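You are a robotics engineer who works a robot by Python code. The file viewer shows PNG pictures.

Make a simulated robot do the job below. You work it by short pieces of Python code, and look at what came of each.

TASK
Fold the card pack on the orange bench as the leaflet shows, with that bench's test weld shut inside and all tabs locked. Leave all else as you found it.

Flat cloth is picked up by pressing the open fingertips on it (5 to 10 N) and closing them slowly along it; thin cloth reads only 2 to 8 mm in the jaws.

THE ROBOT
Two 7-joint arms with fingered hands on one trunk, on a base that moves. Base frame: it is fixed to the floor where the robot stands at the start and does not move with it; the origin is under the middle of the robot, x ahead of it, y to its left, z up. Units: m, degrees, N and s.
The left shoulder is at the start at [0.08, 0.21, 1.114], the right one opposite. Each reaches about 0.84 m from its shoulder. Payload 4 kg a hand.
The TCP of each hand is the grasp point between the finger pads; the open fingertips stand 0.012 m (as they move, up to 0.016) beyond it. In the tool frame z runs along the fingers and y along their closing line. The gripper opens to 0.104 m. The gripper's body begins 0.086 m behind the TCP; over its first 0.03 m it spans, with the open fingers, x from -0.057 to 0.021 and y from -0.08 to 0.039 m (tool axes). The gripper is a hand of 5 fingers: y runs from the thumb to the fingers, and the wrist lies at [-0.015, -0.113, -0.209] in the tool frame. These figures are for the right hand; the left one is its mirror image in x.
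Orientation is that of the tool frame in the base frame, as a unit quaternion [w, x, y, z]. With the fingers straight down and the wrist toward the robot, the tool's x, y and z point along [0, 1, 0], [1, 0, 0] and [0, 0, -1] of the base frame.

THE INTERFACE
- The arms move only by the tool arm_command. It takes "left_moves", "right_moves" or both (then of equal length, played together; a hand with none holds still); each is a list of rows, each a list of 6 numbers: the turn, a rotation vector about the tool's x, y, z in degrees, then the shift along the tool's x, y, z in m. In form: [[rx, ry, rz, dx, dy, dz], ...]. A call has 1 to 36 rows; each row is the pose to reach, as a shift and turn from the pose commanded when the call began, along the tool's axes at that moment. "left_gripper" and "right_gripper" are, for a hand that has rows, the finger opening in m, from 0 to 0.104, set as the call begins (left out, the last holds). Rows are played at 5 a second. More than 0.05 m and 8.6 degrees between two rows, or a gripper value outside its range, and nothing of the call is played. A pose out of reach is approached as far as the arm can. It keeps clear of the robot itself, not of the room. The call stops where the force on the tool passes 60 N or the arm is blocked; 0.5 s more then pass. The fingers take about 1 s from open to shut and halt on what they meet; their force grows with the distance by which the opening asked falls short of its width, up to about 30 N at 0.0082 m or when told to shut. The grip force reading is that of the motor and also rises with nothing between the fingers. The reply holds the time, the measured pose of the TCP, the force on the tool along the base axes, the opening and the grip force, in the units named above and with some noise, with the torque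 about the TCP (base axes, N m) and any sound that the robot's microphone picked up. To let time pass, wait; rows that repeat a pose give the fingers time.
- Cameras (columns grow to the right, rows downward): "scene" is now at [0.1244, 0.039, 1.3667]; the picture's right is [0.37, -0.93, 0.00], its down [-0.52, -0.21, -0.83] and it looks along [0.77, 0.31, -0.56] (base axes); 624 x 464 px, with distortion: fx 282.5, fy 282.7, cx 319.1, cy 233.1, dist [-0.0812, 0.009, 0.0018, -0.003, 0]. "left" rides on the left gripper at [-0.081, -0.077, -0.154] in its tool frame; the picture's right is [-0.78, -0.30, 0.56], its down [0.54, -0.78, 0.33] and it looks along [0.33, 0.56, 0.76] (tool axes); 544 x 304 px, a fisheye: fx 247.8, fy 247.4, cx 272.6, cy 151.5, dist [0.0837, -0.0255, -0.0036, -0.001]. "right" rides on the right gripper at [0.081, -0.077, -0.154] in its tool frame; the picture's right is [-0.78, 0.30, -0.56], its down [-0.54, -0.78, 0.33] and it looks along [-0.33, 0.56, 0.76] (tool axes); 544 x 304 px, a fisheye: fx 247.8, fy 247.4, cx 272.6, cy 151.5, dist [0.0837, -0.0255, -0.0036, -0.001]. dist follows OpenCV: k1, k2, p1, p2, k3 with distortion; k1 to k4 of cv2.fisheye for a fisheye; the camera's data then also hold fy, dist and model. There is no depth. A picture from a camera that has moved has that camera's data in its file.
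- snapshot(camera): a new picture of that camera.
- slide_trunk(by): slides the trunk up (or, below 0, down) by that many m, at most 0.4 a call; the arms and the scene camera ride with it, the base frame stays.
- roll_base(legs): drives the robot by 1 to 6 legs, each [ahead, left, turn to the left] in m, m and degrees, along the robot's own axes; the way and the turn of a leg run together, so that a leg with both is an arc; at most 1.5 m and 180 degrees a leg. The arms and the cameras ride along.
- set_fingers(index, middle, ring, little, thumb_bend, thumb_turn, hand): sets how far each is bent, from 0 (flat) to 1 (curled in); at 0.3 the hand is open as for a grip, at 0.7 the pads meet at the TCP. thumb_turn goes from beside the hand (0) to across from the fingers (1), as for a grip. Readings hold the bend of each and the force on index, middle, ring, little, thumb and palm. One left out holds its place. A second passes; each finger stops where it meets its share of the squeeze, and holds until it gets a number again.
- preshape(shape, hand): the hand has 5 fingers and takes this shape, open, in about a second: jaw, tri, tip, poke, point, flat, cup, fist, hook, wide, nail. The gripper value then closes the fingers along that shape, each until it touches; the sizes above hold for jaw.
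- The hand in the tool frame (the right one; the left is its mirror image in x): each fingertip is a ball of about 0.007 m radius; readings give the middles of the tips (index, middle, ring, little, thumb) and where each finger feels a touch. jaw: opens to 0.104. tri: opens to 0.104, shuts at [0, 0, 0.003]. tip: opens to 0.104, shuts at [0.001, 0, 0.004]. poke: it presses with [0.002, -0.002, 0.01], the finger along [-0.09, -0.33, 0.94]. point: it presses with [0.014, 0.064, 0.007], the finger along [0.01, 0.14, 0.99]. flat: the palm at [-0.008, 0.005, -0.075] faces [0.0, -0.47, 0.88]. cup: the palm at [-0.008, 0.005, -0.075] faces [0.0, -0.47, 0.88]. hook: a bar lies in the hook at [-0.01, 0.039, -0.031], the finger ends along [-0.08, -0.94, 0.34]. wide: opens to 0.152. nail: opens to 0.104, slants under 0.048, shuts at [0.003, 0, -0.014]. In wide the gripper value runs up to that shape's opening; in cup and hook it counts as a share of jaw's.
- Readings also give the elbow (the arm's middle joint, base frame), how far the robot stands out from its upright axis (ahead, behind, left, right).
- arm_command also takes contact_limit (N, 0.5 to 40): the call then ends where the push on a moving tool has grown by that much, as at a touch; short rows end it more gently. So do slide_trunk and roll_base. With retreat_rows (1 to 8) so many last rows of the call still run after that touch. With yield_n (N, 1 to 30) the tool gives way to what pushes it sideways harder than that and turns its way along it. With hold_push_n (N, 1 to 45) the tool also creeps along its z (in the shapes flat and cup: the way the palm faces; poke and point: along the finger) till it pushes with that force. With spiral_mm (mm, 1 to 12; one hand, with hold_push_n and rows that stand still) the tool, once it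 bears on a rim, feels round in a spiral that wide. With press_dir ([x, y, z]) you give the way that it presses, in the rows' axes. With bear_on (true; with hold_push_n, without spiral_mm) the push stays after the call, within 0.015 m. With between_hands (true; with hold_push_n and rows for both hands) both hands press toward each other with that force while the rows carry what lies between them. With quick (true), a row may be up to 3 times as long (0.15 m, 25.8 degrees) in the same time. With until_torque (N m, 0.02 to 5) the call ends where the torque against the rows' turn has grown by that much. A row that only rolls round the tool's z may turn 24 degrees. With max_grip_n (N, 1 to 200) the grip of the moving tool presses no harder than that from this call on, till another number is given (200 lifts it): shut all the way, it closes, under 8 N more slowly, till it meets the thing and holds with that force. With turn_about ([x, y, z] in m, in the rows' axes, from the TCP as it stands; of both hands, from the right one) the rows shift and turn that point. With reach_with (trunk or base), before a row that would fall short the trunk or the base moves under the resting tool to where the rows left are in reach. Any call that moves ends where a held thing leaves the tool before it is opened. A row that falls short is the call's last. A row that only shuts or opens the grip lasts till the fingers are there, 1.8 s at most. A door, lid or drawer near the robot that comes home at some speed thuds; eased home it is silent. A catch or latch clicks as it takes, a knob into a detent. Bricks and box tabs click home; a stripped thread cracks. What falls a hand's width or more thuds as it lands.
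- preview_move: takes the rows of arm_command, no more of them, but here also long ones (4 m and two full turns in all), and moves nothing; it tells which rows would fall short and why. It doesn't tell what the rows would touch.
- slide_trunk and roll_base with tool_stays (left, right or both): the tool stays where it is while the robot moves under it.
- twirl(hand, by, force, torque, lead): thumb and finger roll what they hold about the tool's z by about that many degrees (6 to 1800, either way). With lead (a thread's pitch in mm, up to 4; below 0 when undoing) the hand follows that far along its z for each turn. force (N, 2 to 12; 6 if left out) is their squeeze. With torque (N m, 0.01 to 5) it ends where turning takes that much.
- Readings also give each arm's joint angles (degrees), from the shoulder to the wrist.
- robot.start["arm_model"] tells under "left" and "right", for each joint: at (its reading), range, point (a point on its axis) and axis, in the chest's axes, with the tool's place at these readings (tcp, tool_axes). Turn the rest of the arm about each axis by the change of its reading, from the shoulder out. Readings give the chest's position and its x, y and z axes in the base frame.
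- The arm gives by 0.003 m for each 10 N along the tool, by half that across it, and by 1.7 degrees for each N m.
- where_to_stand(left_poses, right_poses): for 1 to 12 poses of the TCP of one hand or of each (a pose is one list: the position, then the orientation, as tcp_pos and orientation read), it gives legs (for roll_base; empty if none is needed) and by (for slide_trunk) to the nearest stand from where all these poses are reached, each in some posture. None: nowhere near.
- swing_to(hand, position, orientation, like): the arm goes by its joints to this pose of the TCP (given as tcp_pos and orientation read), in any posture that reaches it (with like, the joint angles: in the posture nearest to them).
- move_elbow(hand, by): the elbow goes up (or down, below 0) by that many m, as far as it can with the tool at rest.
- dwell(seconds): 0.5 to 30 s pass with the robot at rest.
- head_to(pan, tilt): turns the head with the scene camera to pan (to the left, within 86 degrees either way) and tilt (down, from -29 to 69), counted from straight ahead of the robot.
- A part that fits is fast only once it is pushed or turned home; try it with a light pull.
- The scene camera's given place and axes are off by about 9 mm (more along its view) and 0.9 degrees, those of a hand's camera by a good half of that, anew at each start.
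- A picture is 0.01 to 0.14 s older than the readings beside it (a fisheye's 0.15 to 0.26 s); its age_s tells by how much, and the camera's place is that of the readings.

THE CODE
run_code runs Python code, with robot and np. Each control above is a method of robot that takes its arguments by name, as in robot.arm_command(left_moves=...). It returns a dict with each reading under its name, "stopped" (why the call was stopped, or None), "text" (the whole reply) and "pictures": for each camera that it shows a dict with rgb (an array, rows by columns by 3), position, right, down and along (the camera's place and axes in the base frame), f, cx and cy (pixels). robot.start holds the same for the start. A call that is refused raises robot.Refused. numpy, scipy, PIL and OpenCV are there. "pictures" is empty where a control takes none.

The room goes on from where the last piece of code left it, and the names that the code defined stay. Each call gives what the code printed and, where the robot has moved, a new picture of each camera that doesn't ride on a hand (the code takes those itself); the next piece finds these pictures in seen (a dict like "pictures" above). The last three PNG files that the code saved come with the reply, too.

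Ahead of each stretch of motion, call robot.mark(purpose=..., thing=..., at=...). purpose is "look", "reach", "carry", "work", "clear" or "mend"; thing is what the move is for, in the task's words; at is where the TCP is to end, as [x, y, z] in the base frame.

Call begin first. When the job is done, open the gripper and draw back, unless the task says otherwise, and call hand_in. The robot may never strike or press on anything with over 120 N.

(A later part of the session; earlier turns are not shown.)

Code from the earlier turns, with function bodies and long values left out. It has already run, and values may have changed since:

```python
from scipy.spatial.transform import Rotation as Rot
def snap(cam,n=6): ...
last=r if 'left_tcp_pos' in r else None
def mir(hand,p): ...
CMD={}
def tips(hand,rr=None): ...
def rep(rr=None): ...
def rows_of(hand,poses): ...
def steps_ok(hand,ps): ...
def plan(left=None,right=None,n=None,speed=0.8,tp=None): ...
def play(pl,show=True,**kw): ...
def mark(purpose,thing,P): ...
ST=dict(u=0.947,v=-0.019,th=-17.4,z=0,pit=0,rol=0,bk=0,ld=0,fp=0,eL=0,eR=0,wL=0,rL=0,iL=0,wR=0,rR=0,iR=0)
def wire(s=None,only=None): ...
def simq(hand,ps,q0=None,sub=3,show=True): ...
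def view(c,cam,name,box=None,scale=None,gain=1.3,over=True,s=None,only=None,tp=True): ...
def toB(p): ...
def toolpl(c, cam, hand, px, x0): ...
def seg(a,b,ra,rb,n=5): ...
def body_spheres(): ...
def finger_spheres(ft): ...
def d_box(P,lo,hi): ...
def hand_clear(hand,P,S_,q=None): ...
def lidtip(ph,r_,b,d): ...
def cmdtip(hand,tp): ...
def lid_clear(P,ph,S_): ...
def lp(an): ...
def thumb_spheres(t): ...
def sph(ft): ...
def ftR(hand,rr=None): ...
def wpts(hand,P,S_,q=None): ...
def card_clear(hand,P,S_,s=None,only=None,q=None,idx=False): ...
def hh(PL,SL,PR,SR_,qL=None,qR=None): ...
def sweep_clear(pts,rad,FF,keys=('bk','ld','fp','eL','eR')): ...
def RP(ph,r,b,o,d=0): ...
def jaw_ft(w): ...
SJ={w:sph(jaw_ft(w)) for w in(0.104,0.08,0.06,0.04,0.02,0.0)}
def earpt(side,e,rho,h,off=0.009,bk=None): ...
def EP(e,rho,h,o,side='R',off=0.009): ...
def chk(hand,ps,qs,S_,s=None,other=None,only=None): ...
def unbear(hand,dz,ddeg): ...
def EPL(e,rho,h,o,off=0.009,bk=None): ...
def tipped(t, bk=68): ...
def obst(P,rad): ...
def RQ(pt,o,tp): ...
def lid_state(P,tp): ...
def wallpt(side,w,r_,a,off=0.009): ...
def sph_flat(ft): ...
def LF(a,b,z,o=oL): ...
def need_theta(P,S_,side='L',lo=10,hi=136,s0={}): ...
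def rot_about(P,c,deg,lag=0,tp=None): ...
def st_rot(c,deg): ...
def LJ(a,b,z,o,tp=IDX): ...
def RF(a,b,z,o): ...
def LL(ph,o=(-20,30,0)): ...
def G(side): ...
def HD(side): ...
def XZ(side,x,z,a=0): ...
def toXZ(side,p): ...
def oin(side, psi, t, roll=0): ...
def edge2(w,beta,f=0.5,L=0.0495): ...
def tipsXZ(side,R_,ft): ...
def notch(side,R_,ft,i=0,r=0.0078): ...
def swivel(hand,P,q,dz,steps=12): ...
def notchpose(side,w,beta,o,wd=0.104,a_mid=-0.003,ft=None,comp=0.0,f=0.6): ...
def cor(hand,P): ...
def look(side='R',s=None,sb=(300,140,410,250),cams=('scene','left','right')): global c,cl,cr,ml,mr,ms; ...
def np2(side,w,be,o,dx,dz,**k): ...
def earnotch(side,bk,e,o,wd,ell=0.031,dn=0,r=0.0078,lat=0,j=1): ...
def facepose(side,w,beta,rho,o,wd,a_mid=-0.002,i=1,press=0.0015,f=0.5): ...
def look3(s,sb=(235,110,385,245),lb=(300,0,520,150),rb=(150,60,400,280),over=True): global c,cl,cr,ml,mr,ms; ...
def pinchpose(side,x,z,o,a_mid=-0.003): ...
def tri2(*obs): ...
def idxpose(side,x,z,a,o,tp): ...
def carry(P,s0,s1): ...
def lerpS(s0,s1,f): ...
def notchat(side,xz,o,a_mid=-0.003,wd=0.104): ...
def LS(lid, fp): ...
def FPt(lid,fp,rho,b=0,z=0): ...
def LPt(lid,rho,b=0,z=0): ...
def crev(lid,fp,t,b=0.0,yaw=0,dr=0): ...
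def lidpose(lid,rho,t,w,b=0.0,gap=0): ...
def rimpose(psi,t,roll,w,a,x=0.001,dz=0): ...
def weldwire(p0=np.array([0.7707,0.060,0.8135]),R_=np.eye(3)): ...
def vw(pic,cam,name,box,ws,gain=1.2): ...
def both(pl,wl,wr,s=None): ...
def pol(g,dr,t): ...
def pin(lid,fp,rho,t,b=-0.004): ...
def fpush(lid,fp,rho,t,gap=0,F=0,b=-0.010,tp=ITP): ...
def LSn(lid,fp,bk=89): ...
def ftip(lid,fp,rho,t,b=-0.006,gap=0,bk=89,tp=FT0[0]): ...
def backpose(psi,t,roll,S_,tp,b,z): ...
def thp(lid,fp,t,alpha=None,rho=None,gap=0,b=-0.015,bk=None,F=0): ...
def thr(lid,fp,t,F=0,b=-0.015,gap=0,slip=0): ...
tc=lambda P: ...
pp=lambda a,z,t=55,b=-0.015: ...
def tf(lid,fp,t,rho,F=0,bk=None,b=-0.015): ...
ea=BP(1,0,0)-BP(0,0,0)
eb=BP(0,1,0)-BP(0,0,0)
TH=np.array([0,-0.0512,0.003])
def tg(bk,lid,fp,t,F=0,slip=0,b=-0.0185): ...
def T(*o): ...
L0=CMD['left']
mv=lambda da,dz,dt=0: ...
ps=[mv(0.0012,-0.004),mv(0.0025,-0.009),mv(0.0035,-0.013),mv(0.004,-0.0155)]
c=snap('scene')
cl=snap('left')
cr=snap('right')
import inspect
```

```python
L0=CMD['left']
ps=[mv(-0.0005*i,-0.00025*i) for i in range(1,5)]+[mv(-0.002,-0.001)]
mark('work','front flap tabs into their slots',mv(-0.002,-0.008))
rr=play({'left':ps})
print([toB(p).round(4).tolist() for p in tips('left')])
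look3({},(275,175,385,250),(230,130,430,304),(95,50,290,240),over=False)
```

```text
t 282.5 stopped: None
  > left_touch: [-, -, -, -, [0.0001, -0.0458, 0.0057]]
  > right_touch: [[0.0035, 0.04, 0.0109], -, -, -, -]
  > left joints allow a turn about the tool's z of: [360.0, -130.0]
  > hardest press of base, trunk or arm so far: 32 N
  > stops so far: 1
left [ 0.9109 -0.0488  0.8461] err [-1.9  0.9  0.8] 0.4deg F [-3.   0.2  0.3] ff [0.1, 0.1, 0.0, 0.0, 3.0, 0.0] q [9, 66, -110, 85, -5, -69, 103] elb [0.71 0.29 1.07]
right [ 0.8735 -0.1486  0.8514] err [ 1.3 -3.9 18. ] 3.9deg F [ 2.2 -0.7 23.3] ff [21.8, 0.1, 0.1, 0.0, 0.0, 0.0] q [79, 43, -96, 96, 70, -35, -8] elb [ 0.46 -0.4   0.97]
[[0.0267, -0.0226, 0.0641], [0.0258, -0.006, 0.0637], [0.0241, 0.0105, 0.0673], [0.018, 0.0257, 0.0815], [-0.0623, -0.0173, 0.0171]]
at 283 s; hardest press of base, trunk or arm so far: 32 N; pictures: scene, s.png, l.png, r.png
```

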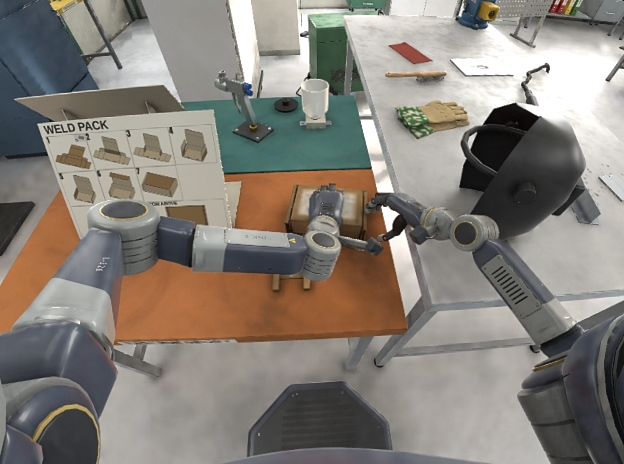

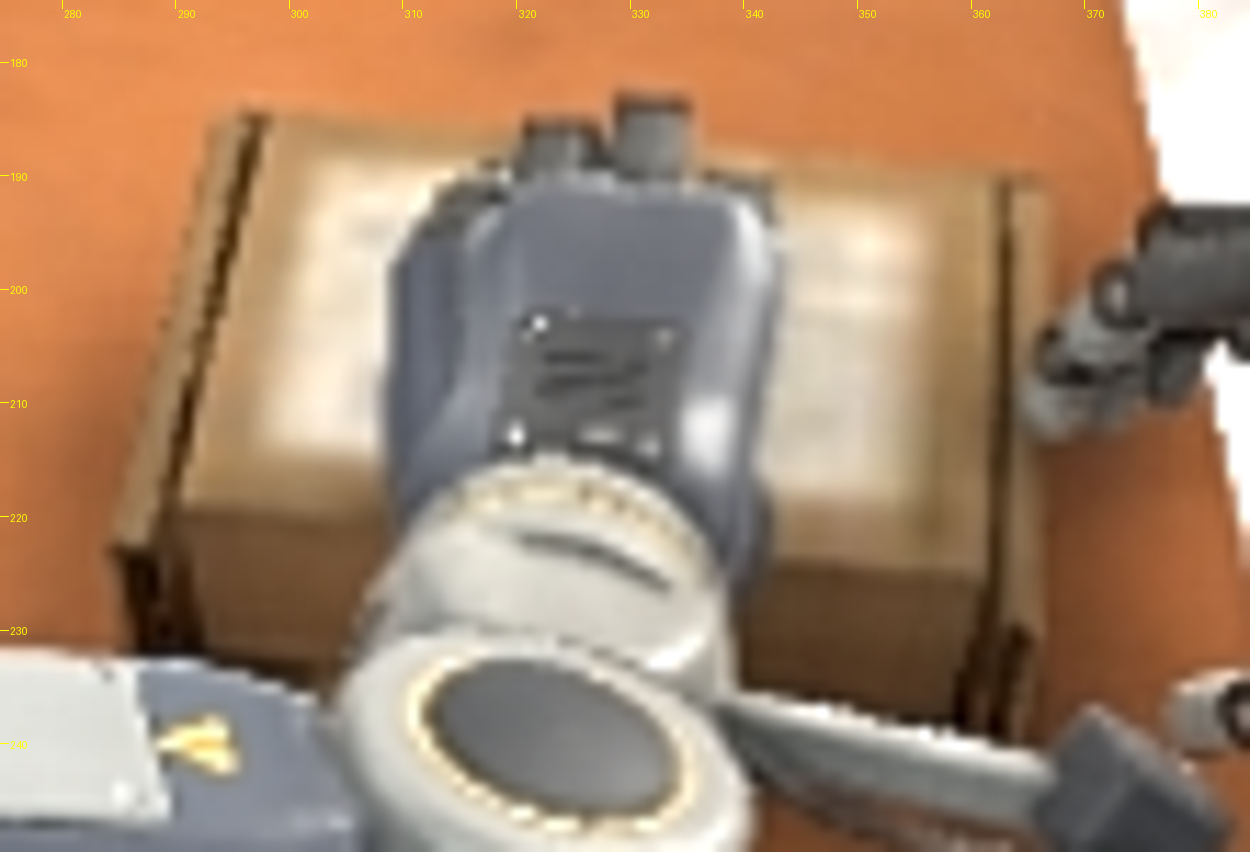

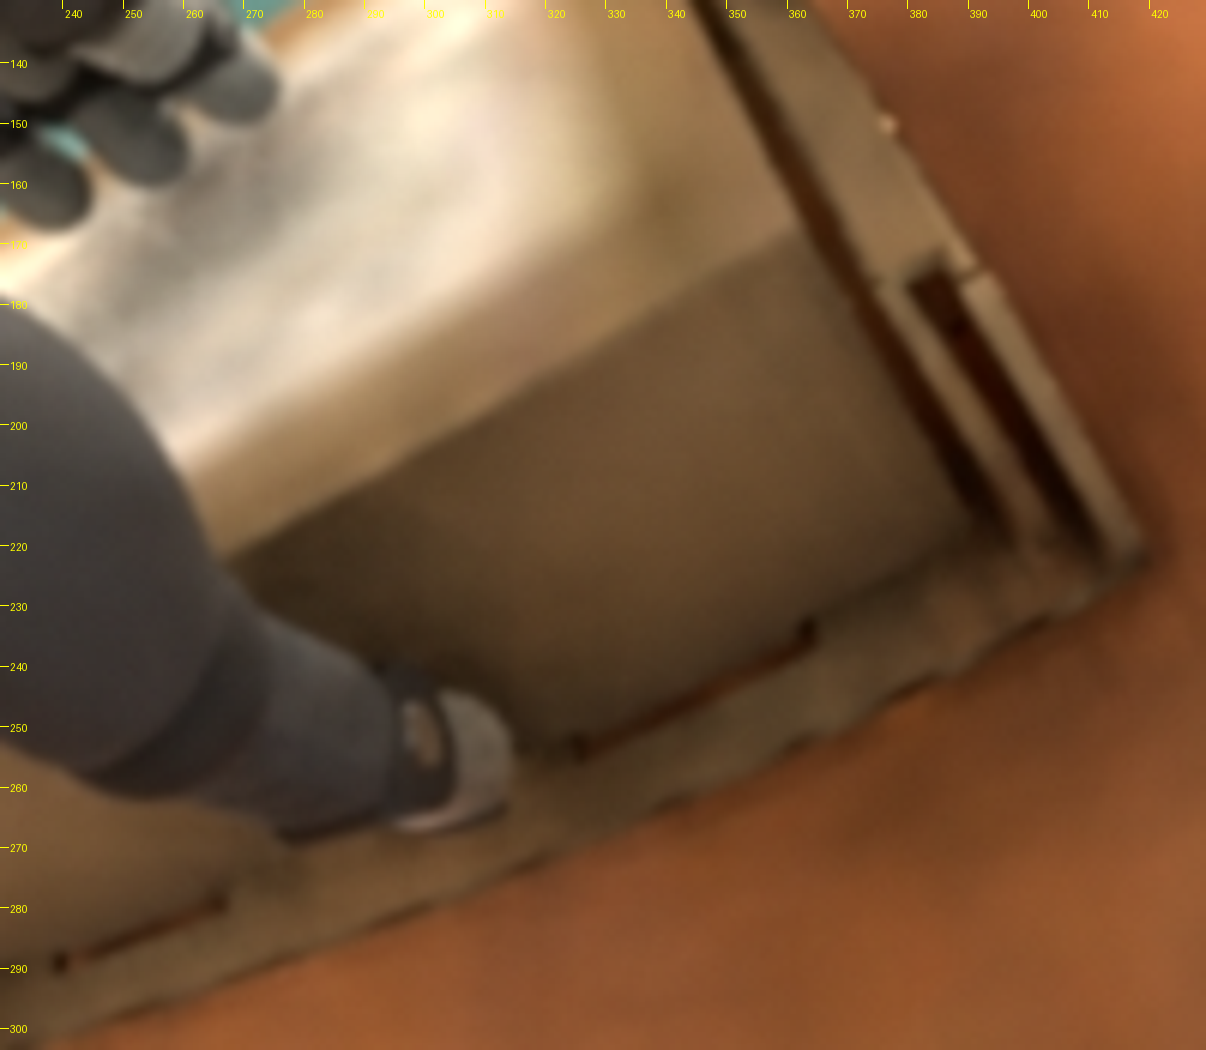

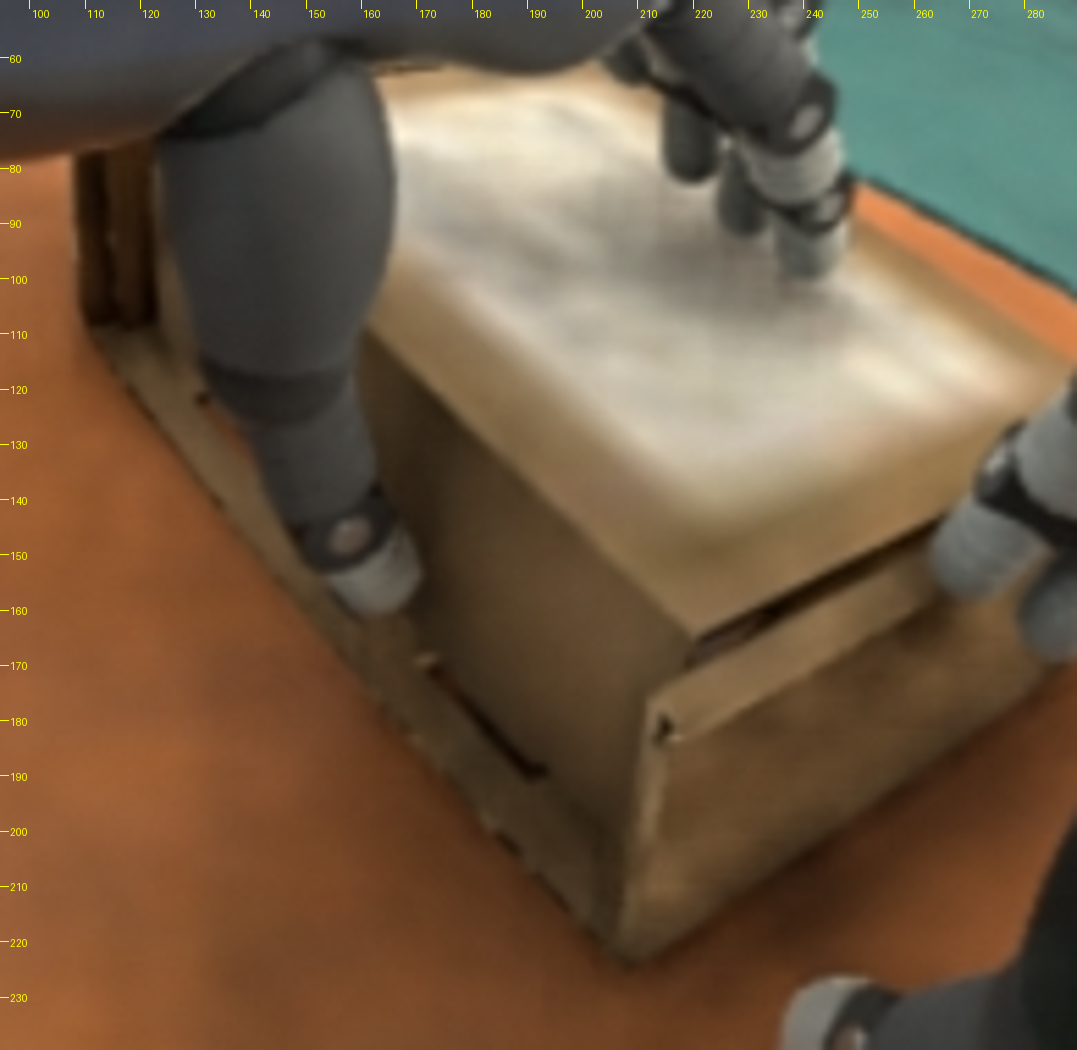

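```python
def avg(cam,n=6):
    return snap(cam,n)
cl=avg('left'); cr=avg('right')
ml=view(cl,'left','l.png',box=(310,205,400,275),gain=3.2,over=False)
mr=view(cr,'right','r.png',box=(155,145,225,215),gain=3.2,over=False)
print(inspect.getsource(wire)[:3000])
```

```text
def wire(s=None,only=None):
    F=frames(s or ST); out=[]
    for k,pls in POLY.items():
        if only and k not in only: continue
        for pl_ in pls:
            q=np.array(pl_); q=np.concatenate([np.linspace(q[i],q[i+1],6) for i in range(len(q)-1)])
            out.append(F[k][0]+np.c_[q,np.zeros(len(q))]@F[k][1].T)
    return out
at 283 s; hardest press of base, trunk or arm so far: 32 N; pictures: l.png, r.png
```

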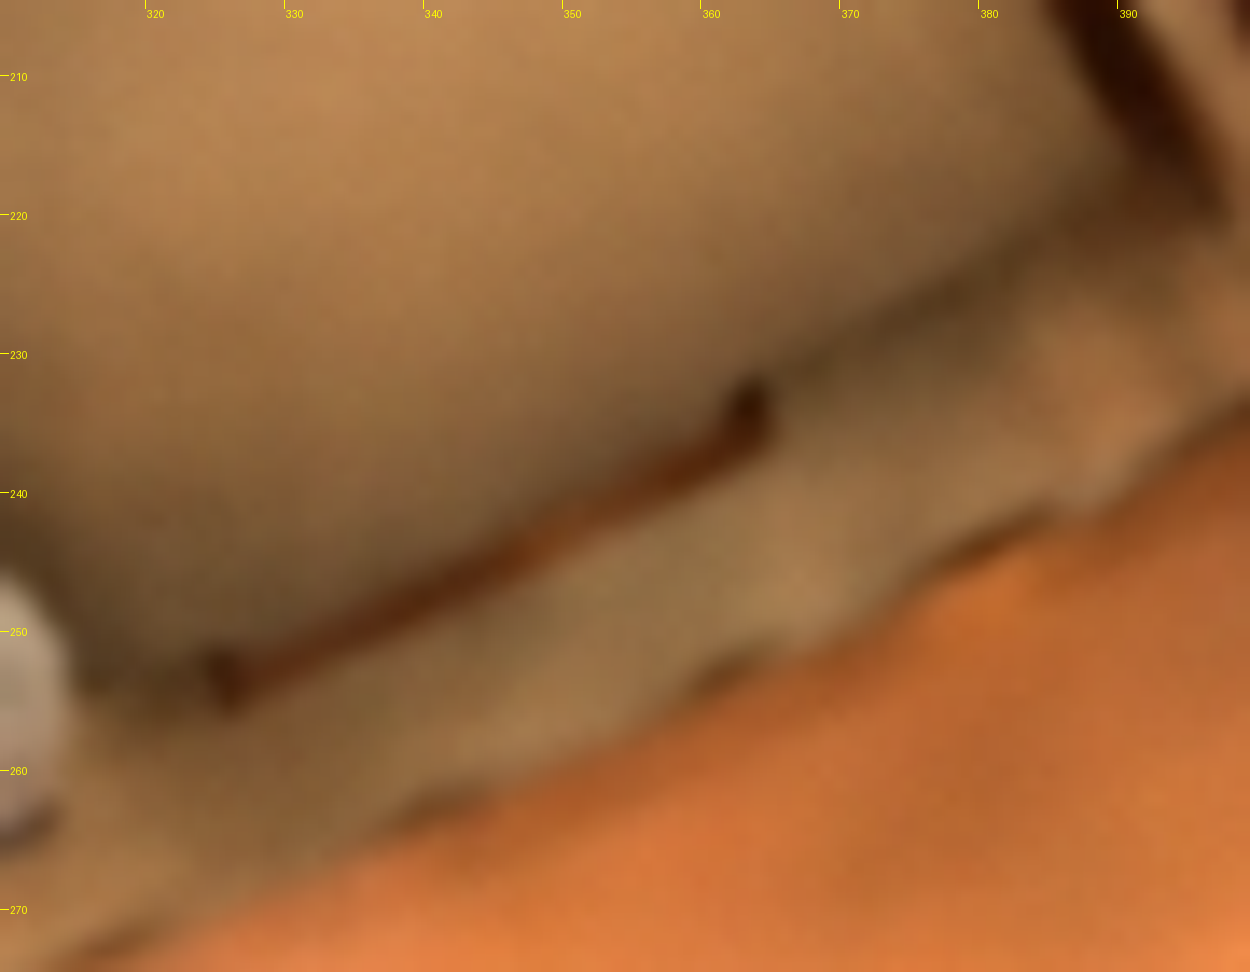

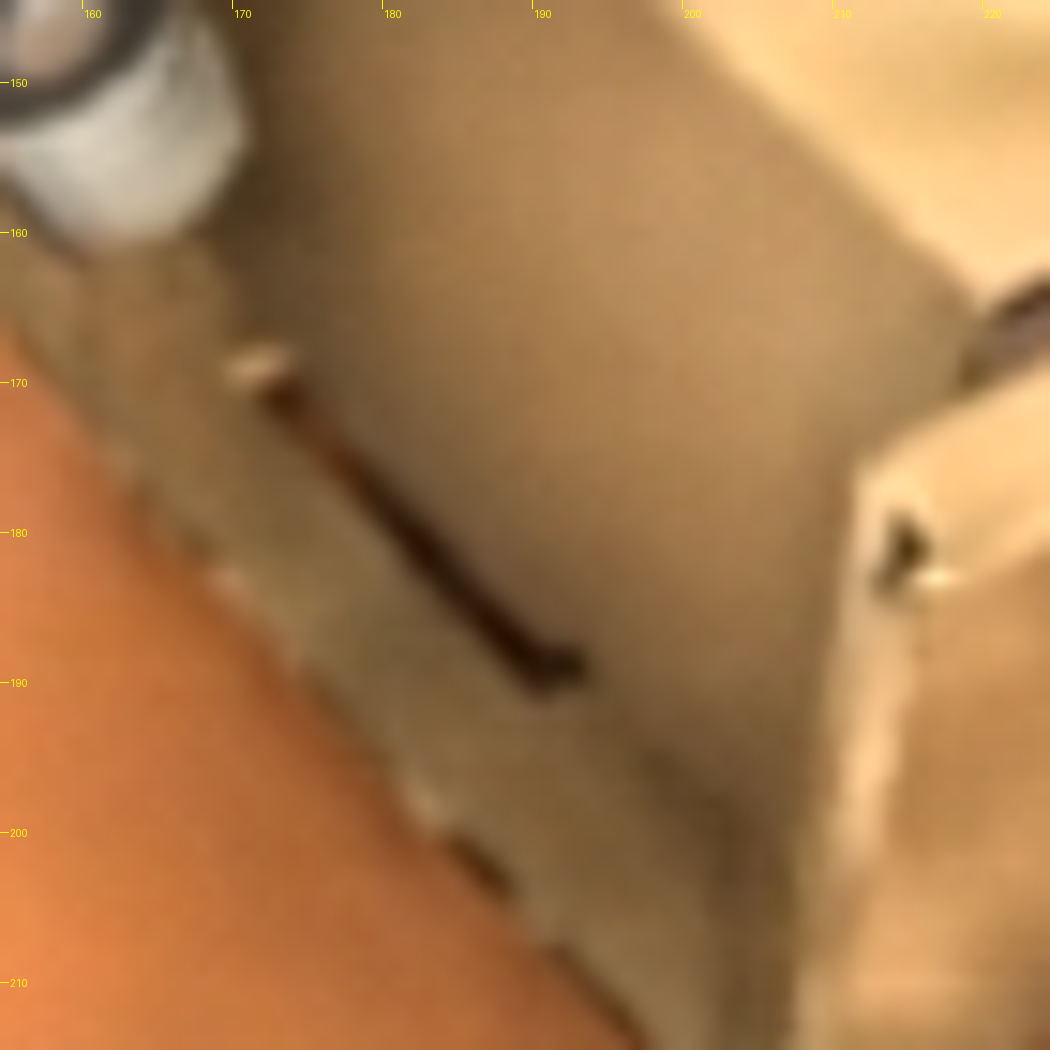

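```python
ps=[mv(-0.002-0.0007*min(1,i/3),-0.001-0.001*i) for i in range(1,7)]
ps+=[ps[-1]]
rr=play({'left':ps})
print([toB(p).round(4).tolist() for p in tips('left')])
look3({},(275,175,385,250),(230,130,430,304),(95,50,290,240),over=False)
```

```text
t 284.4 stopped: None
  > left_touch: [-, [0.012, 0.0487, 0.0109], -, -, [-0.0001, -0.0455, 0.0057]]
  > right_touch: [[0.0036, 0.0396, 0.0108], -, -, -, -]
  > left joints allow a turn about the tool's z of: [360.0, -130.0]
  > heard: click, click
  > hardest press of base, trunk or arm so far: 32 N
  > stops so far: 1
left [ 0.9103 -0.0502  0.8431] err [-1.7 -0.6  3.8] 0.4deg F [-2.5 -0.7  3. ] ff [0.2, 0.9, 0.1, 0.1, 2.9, 0.0] q [8, 65, -110, 84, -6, -68, 104] elb [0.71 0.29 1.07]
right [ 0.8742 -0.1482  0.8501] err [ 2.  -3.5 16.7] 4.0deg F [ 3.9 -1.5 22.1] ff [21.4, 0.0, 0.0, 0.1, 0.0, 0.0] q [79, 43, -96, 96, 70, -35, -7] elb [ 0.46 -0.4   0.97]
[[0.0264, -0.024, 0.0611], [0.0255, -0.0074, 0.0608], [0.0238, 0.0091, 0.0643], [0.0177, 0.0242, 0.0785], [-0.0625, -0.0188, 0.0141]]
at 284 s; hardest press of base, trunk or arm so far: 32 N; pictures: scene, s.png, l.png, r.png
```

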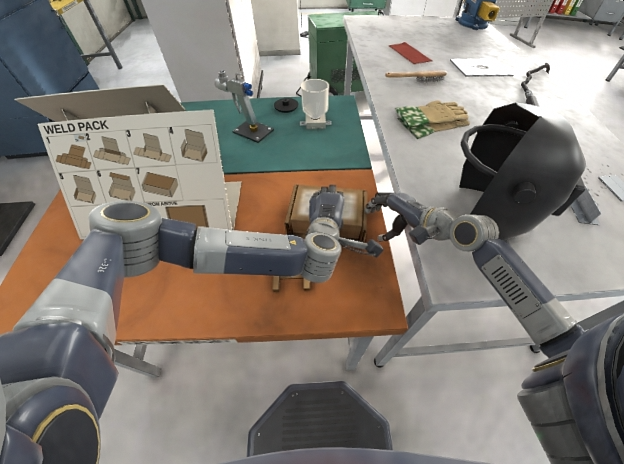

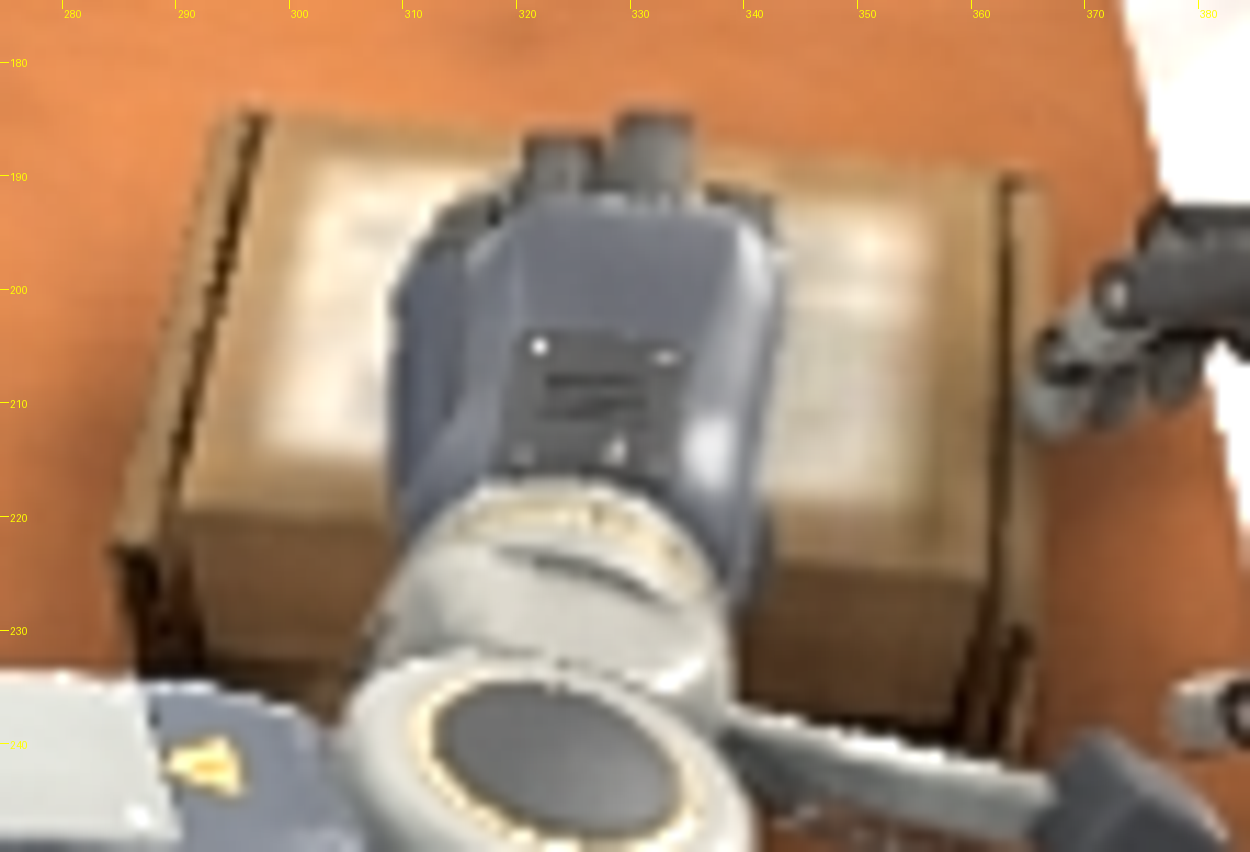

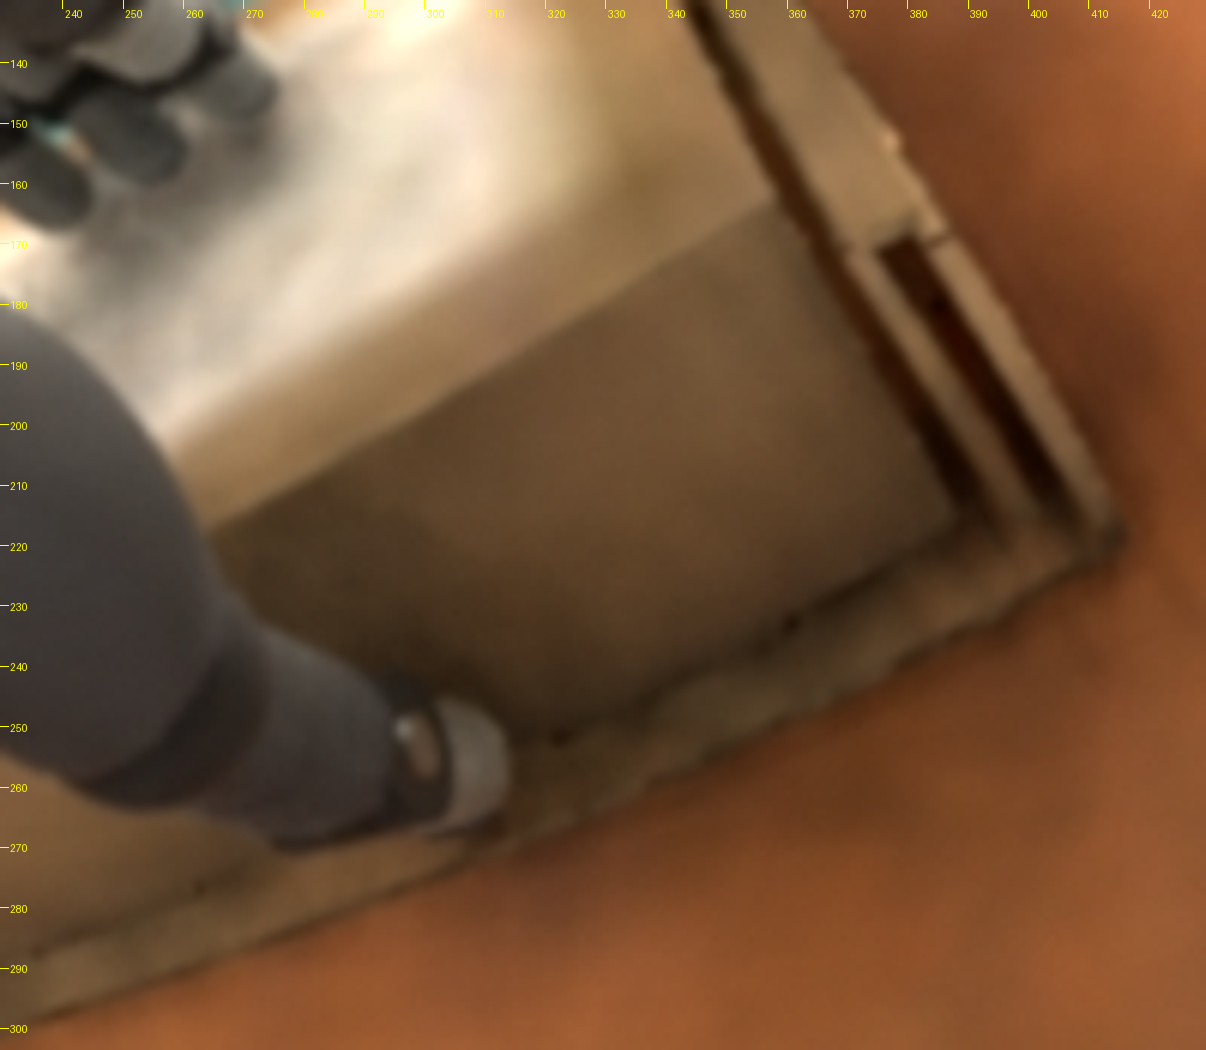

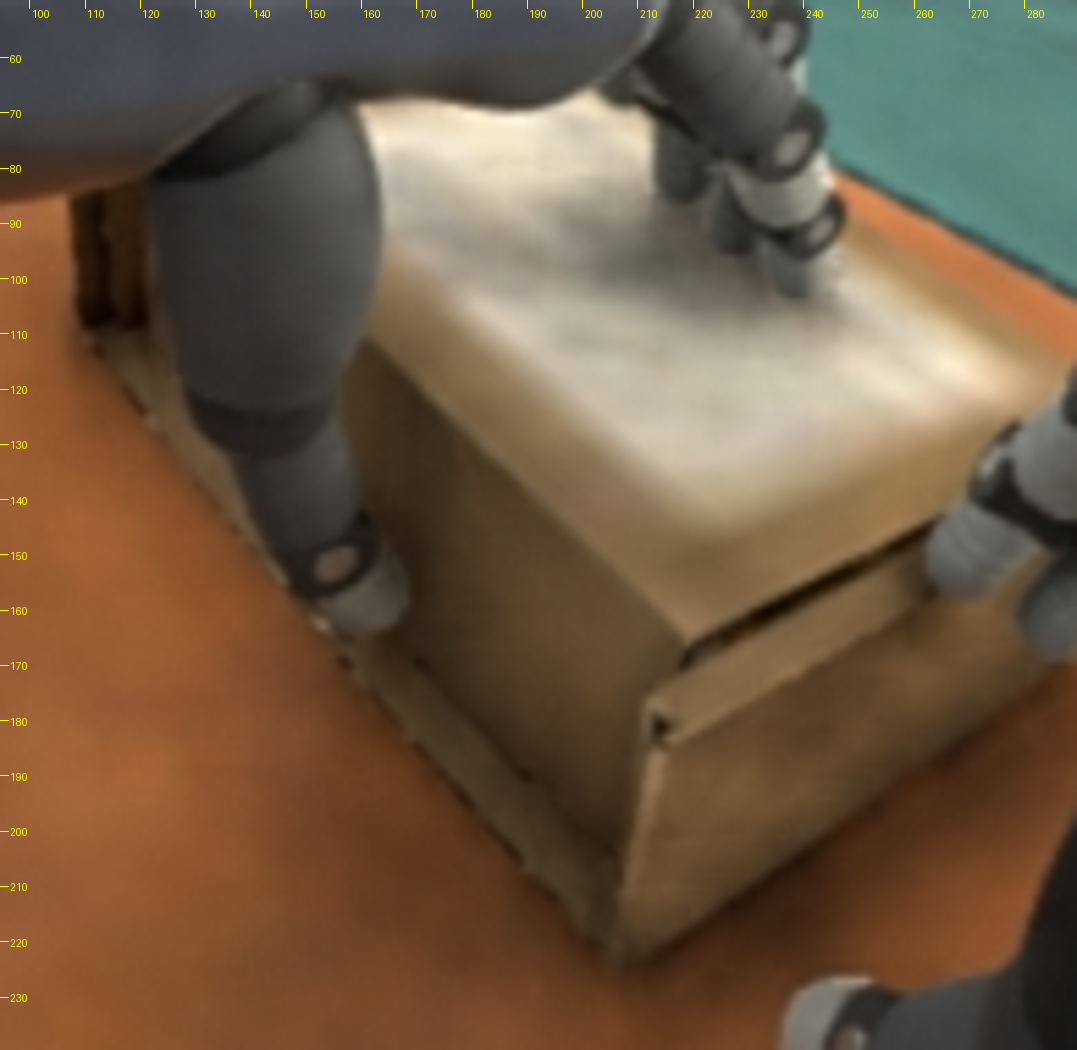

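```python
ps=[mv(-0.0027,-0.005),mv(-0.0027,-0.003),mv(-0.0027,-0.001),mv(-0.003,0.001),mv(-0.005,0.003),mv(-0.008,0.007),mv(-0.012,0.013),mv(-0.016,0.022),mv(-0.02,0.032)]
mark('clear','closed card pack',ps[-1])
rr=play({'left':ps})
print([toB(p).round(4).tolist() for p in tips('left')])
look3({},(275,175,385,250),(200,130,430,304),(95,50,290,240),over=False)
```

```text
t 286.8 stopped: None
  > right_touch: [[0.0036, 0.0403, 0.0109], -, -, -, -]
  > left joints allow a turn about the tool's z of: [360.0, -130.0]
  > hardest press of base, trunk or arm so far: 32 N
  > stops so far: 1
left [ 0.895  -0.0473  0.8799] err [ 0.  -0.7  1.6] 0.4deg F [ 1.2  0.1 -0.5] ff [0.0, 0.1, 0.0, 0.1, 0.1, 0.1] q [10, 68, -108, 92, -3, -74, 100] elb [0.71 0.3  1.08]
right [ 0.8742 -0.1483  0.8504] err [ 2.  -3.6 17. ] 4.0deg F [ 2.3 -1.5 23.8] ff [22.1, 0.0, 0.0, 0.0, 0.0, 0.1] q [79, 43, -96, 96, 70, -35, -7] elb [ 0.46 -0.4   0.97]
[[0.0108, -0.0237, 0.098], [0.0098, -0.0071, 0.0976], [0.0082, 0.0094, 0.1012], [0.002, 0.0246, 0.1152], [-0.078, -0.0186, 0.0508]]
at 287 s; hardest press of base, trunk or arm so far: 32 N; pictures: scene, s.png, l.png, r.png
```

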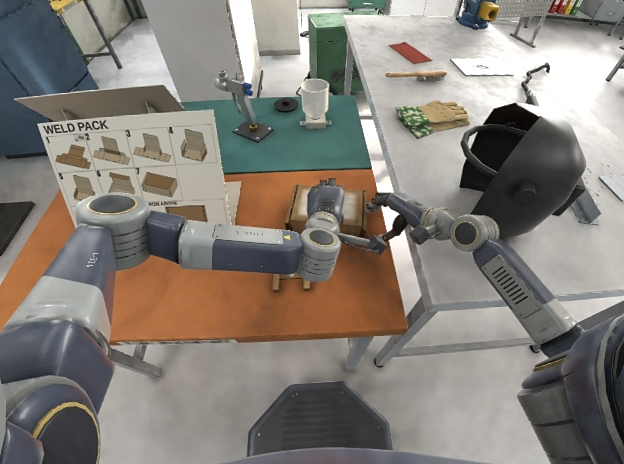

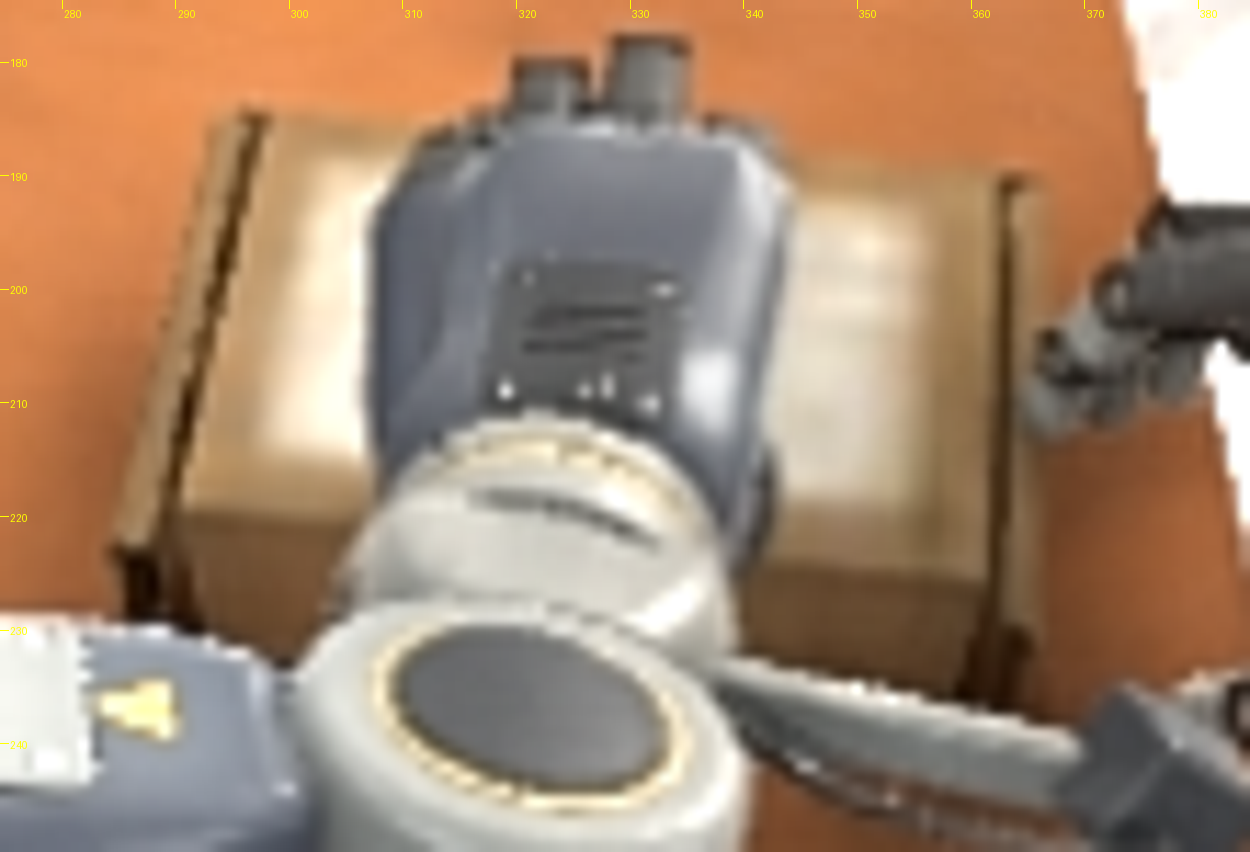

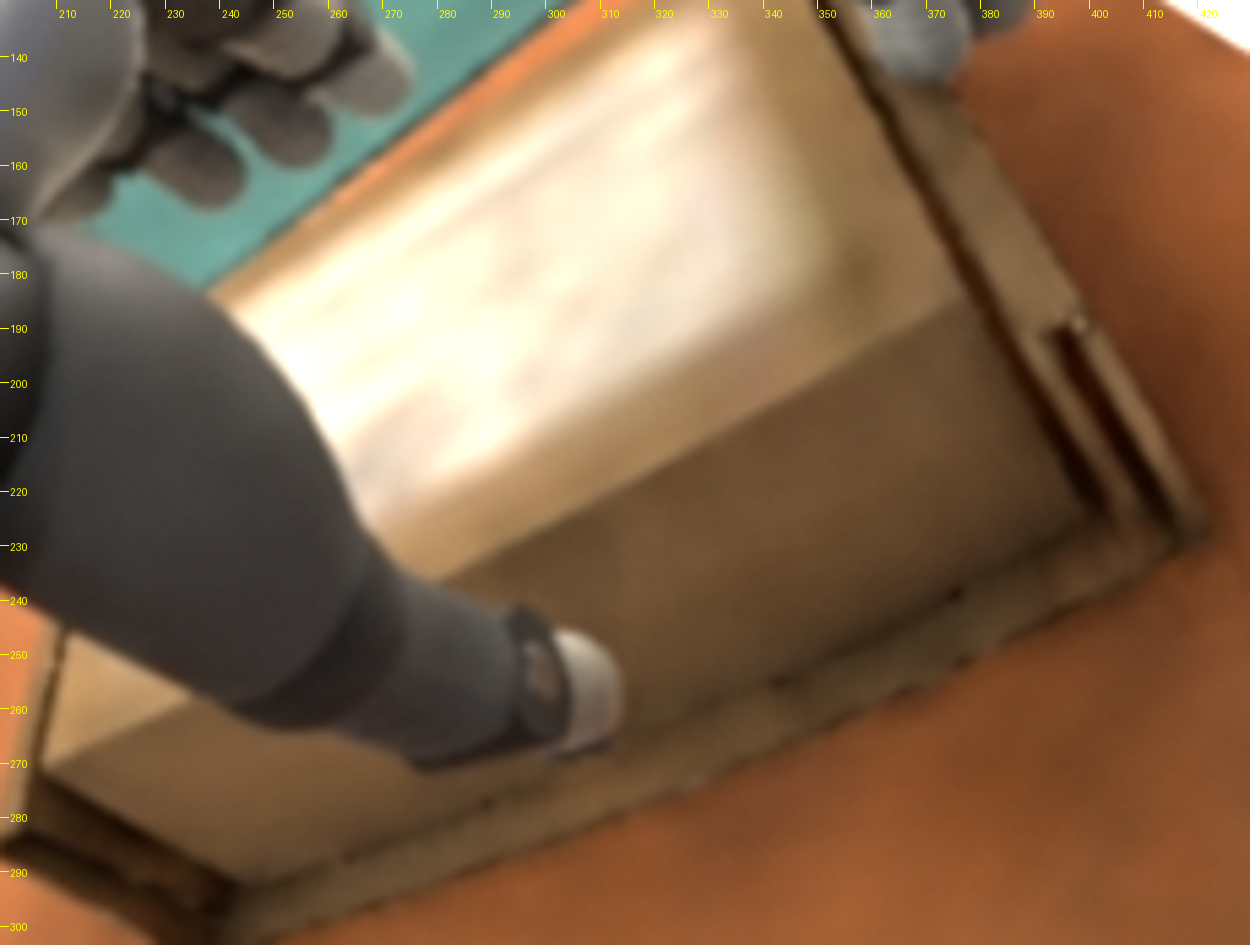

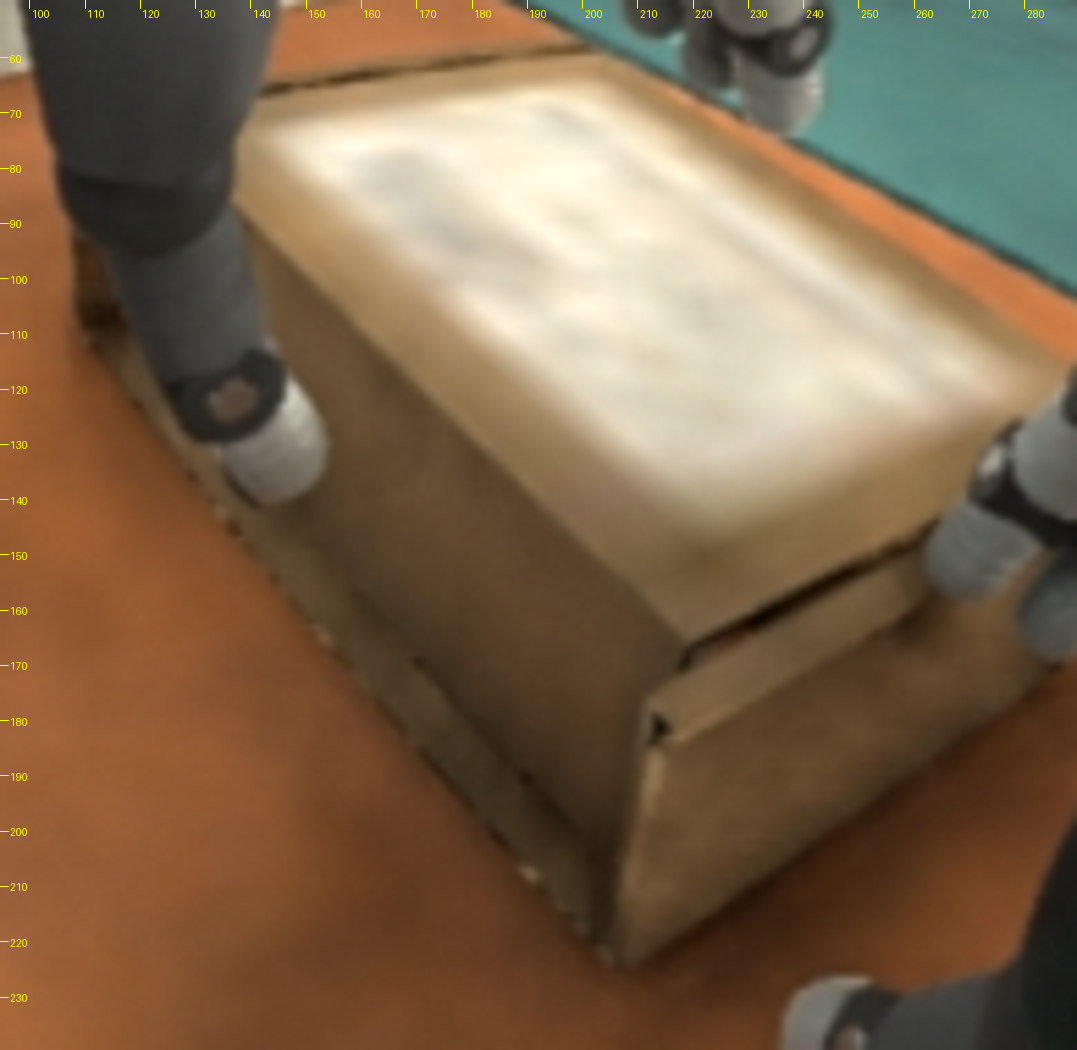

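```python
print(list(SJ.keys()))
Rc=CMD['right']; Lc=CMD['left']
sh=lambda P,du,dv,dz:(P[0]+np.array([du,dv,dz]),P[1])
# right: unload straight up first
r1=[sh(Rc,0,0,z) for z in (0.005,0.011,0.018,0.026,0.036)]
l1=[sh(Lc,-0.003*i,0.002*i,0.003*i) for i in range(1,6)]
save=dict(CMD); CMD['right']=r1[-1]; CMD['left']=l1[-1]
pl2=plan(left=[sh(Lc,-0.06,0.035,0.05),sh(Lc,-0.15,0.12,0.09)],right=[sh(Rc,-0.02,-0.005,0.075),sh(Rc,-0.11,-0.04,0.135)],n=9)
CMD.update(save)
pl={'left':l1+pl2['left'],'right':r1+pl2['right']}
print(len(pl['left']),steps_ok('left',pl['left']),steps_ok('right',pl['right']))
kl=max(SJ.keys()); 
both(pl,kl,kl,{'bk':90,'ld':90,'fp':90})
simq('left',pl['left'][-1:]);simq('right',pl['right'][-1:])
pv=robot.preview_move(left_moves=rows_of('left',pl['left']),right_moves=rows_of('right',pl['right']))
print(pv['text'])
```

```text
[0.104, 0.08, 0.06, 0.04, 0.02, 0.0, 0.03, 0.015]
14 True True
0 ('fp', 0.0269) ('bench', 0.0415) | ('wR', -0.0065) ('bench', 0.0113) 0.0742 hh 0.0301 [11, 68, -108, 93, -3, -74, 100] [75, 45, -95, 94, 69, -37, -5]
1 ('fp', 0.0302) ('bench', 0.0445) | ('wR', -0.0065) ('bench', 0.0173) 0.0743 hh 0.0331 [11, 68, -108, 94, -3, -74, 100] [75, 45, -94, 95, 69, -38, -4]
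2 ('fp', 0.0335) ('bench', 0.0475) | ('rR', -0.0046) ('bench', 0.0243) 0.0748 hh 0.0364 [12, 69, -108, 95, -2, -75, 100] [74, 46, -93, 96, 68, -38, -2]
3 ('fp', 0.0369) ('bench', 0.0505) | ('rR', 0.0034) ('bench', 0.0323) 0.0759 hh 0.0402 [12, 69, -108, 96, -2, -76, 100] [74, 46, -93, 97, 68, -39, -1]
4 ('fp', 0.0405) ('bench', 0.0535) | ('rR', 0.0134) ('bench', 0.0423) 0.0764 hh 0.0449 [13, 69, -108, 97, -2, -76, 100] [74, 47, -92, 98, 68, -40, 0]
5 ('fp', 0.0525) ('weld', 0.0616) | ('rR', 0.0243) ('bench', 0.0532) 0.0796 hh 0.0523 [14, 69, -108, 101, -2, -78, 99] [75, 48, -91, 100, 68, -42, 2]
6 ('fp', 0.0753) ('weld', 0.0695) | ('rR', 0.0429) ('slab', 0.0643) 0.0861 hh 0.0671 [16, 70, -108, 106, -1, -82, 99] [76, 49, -91, 103, 68, -44, 4]
7 ('ld', 0.0892) ('weld', 0.0776) | ('rR', 0.0583) ('slab', 0.0688) 0.094 hh 0.083 [18, 71, -109, 111, -1, -85, 98] [78, 51, -90, 107, 68, -46, 6]
8 ('ld', 0.0999) ('weld', 0.0857) | ('rR', 0.0725) ('slab', 0.0741) 0.0972 hh 0.1007 [20, 71, -109, 117, -1, -88, 98] [81, 52, -90, 110, 69, -48, 7]
9 ('ld', 0.1129) ('weld', 0.0947) | ('rR', 0.0863) ('slab', 0.0798) 0.0951 hh 0.1201 [22, 72, -110, 122, -2, -91, 98] [84, 52, -90, 113, 70, -49, 7]
10 ('ld', 0.1272) ('weld', 0.1028) | ('rR', 0.0995) ('slab', 0.0854) 0.0948 hh 0.1415 [25, 73, -112, 127, -2, -94, 98] [88, 53, -90, 117, 72, -51, 7]
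11 ('rL', 0.1385) ('weld', 0.1102) | ('rR', 0.1118) ('slab', 0.0904) 0.0977 hh 0.1649 [28, 73, -114, 132, -4, -96, 99] [92, 54, -90, 120, 75, -53, 6]
12 ('rL', 0.1476) ('weld', 0.1164) | ('rR', 0.1215) ('slab', 0.0936) 0.1005 hh 0.1853 [31, 74, -116, 136, -5, -97, 99] [96, 55, -91, 123, 77, -54, 4]
13 ('rL', 0.1532) ('weld', 0.1198) | ('rR', 0.1273) ('slab', 0.0949) 0.1023 hh 0.1974 [33, 74, -118, 138, -6, -98, 100] [99, 55, -91, 124, 79, -54, 3]
   [  33.   73. -118.  138.   -7.  -98.   99.] elbow [0.67 0.4  1.11] wrist [0.55 0.12 1.1 ] 
   [ 99.  56. -92. 124.  79. -53.   3.] elbow [ 0.38 -0.44  1.02] wrist [ 0.64 -0.32  1.12] 
every row is in reach
left fingertips at the last pose, as now bent (base frame): [[0.721, 0.326, 0.99], [0.718, 0.343, 0.99], [0.713, 0.359, 0.993], [0.704, 0.373, 1.008], [0.632, 0.316, 0.942]]
right fingertips at the last pose, as now bent (base frame): [[0.802, 0.112, 0.98], [0.813, 0.101, 0.974], [0.823, 0.088, 0.972], [0.836, 0.074, 0.979], [0.749, 0.064, 0.957]]
at 287 s; hardest press of base, trunk or arm so far: 32 N; pictures: scene
```

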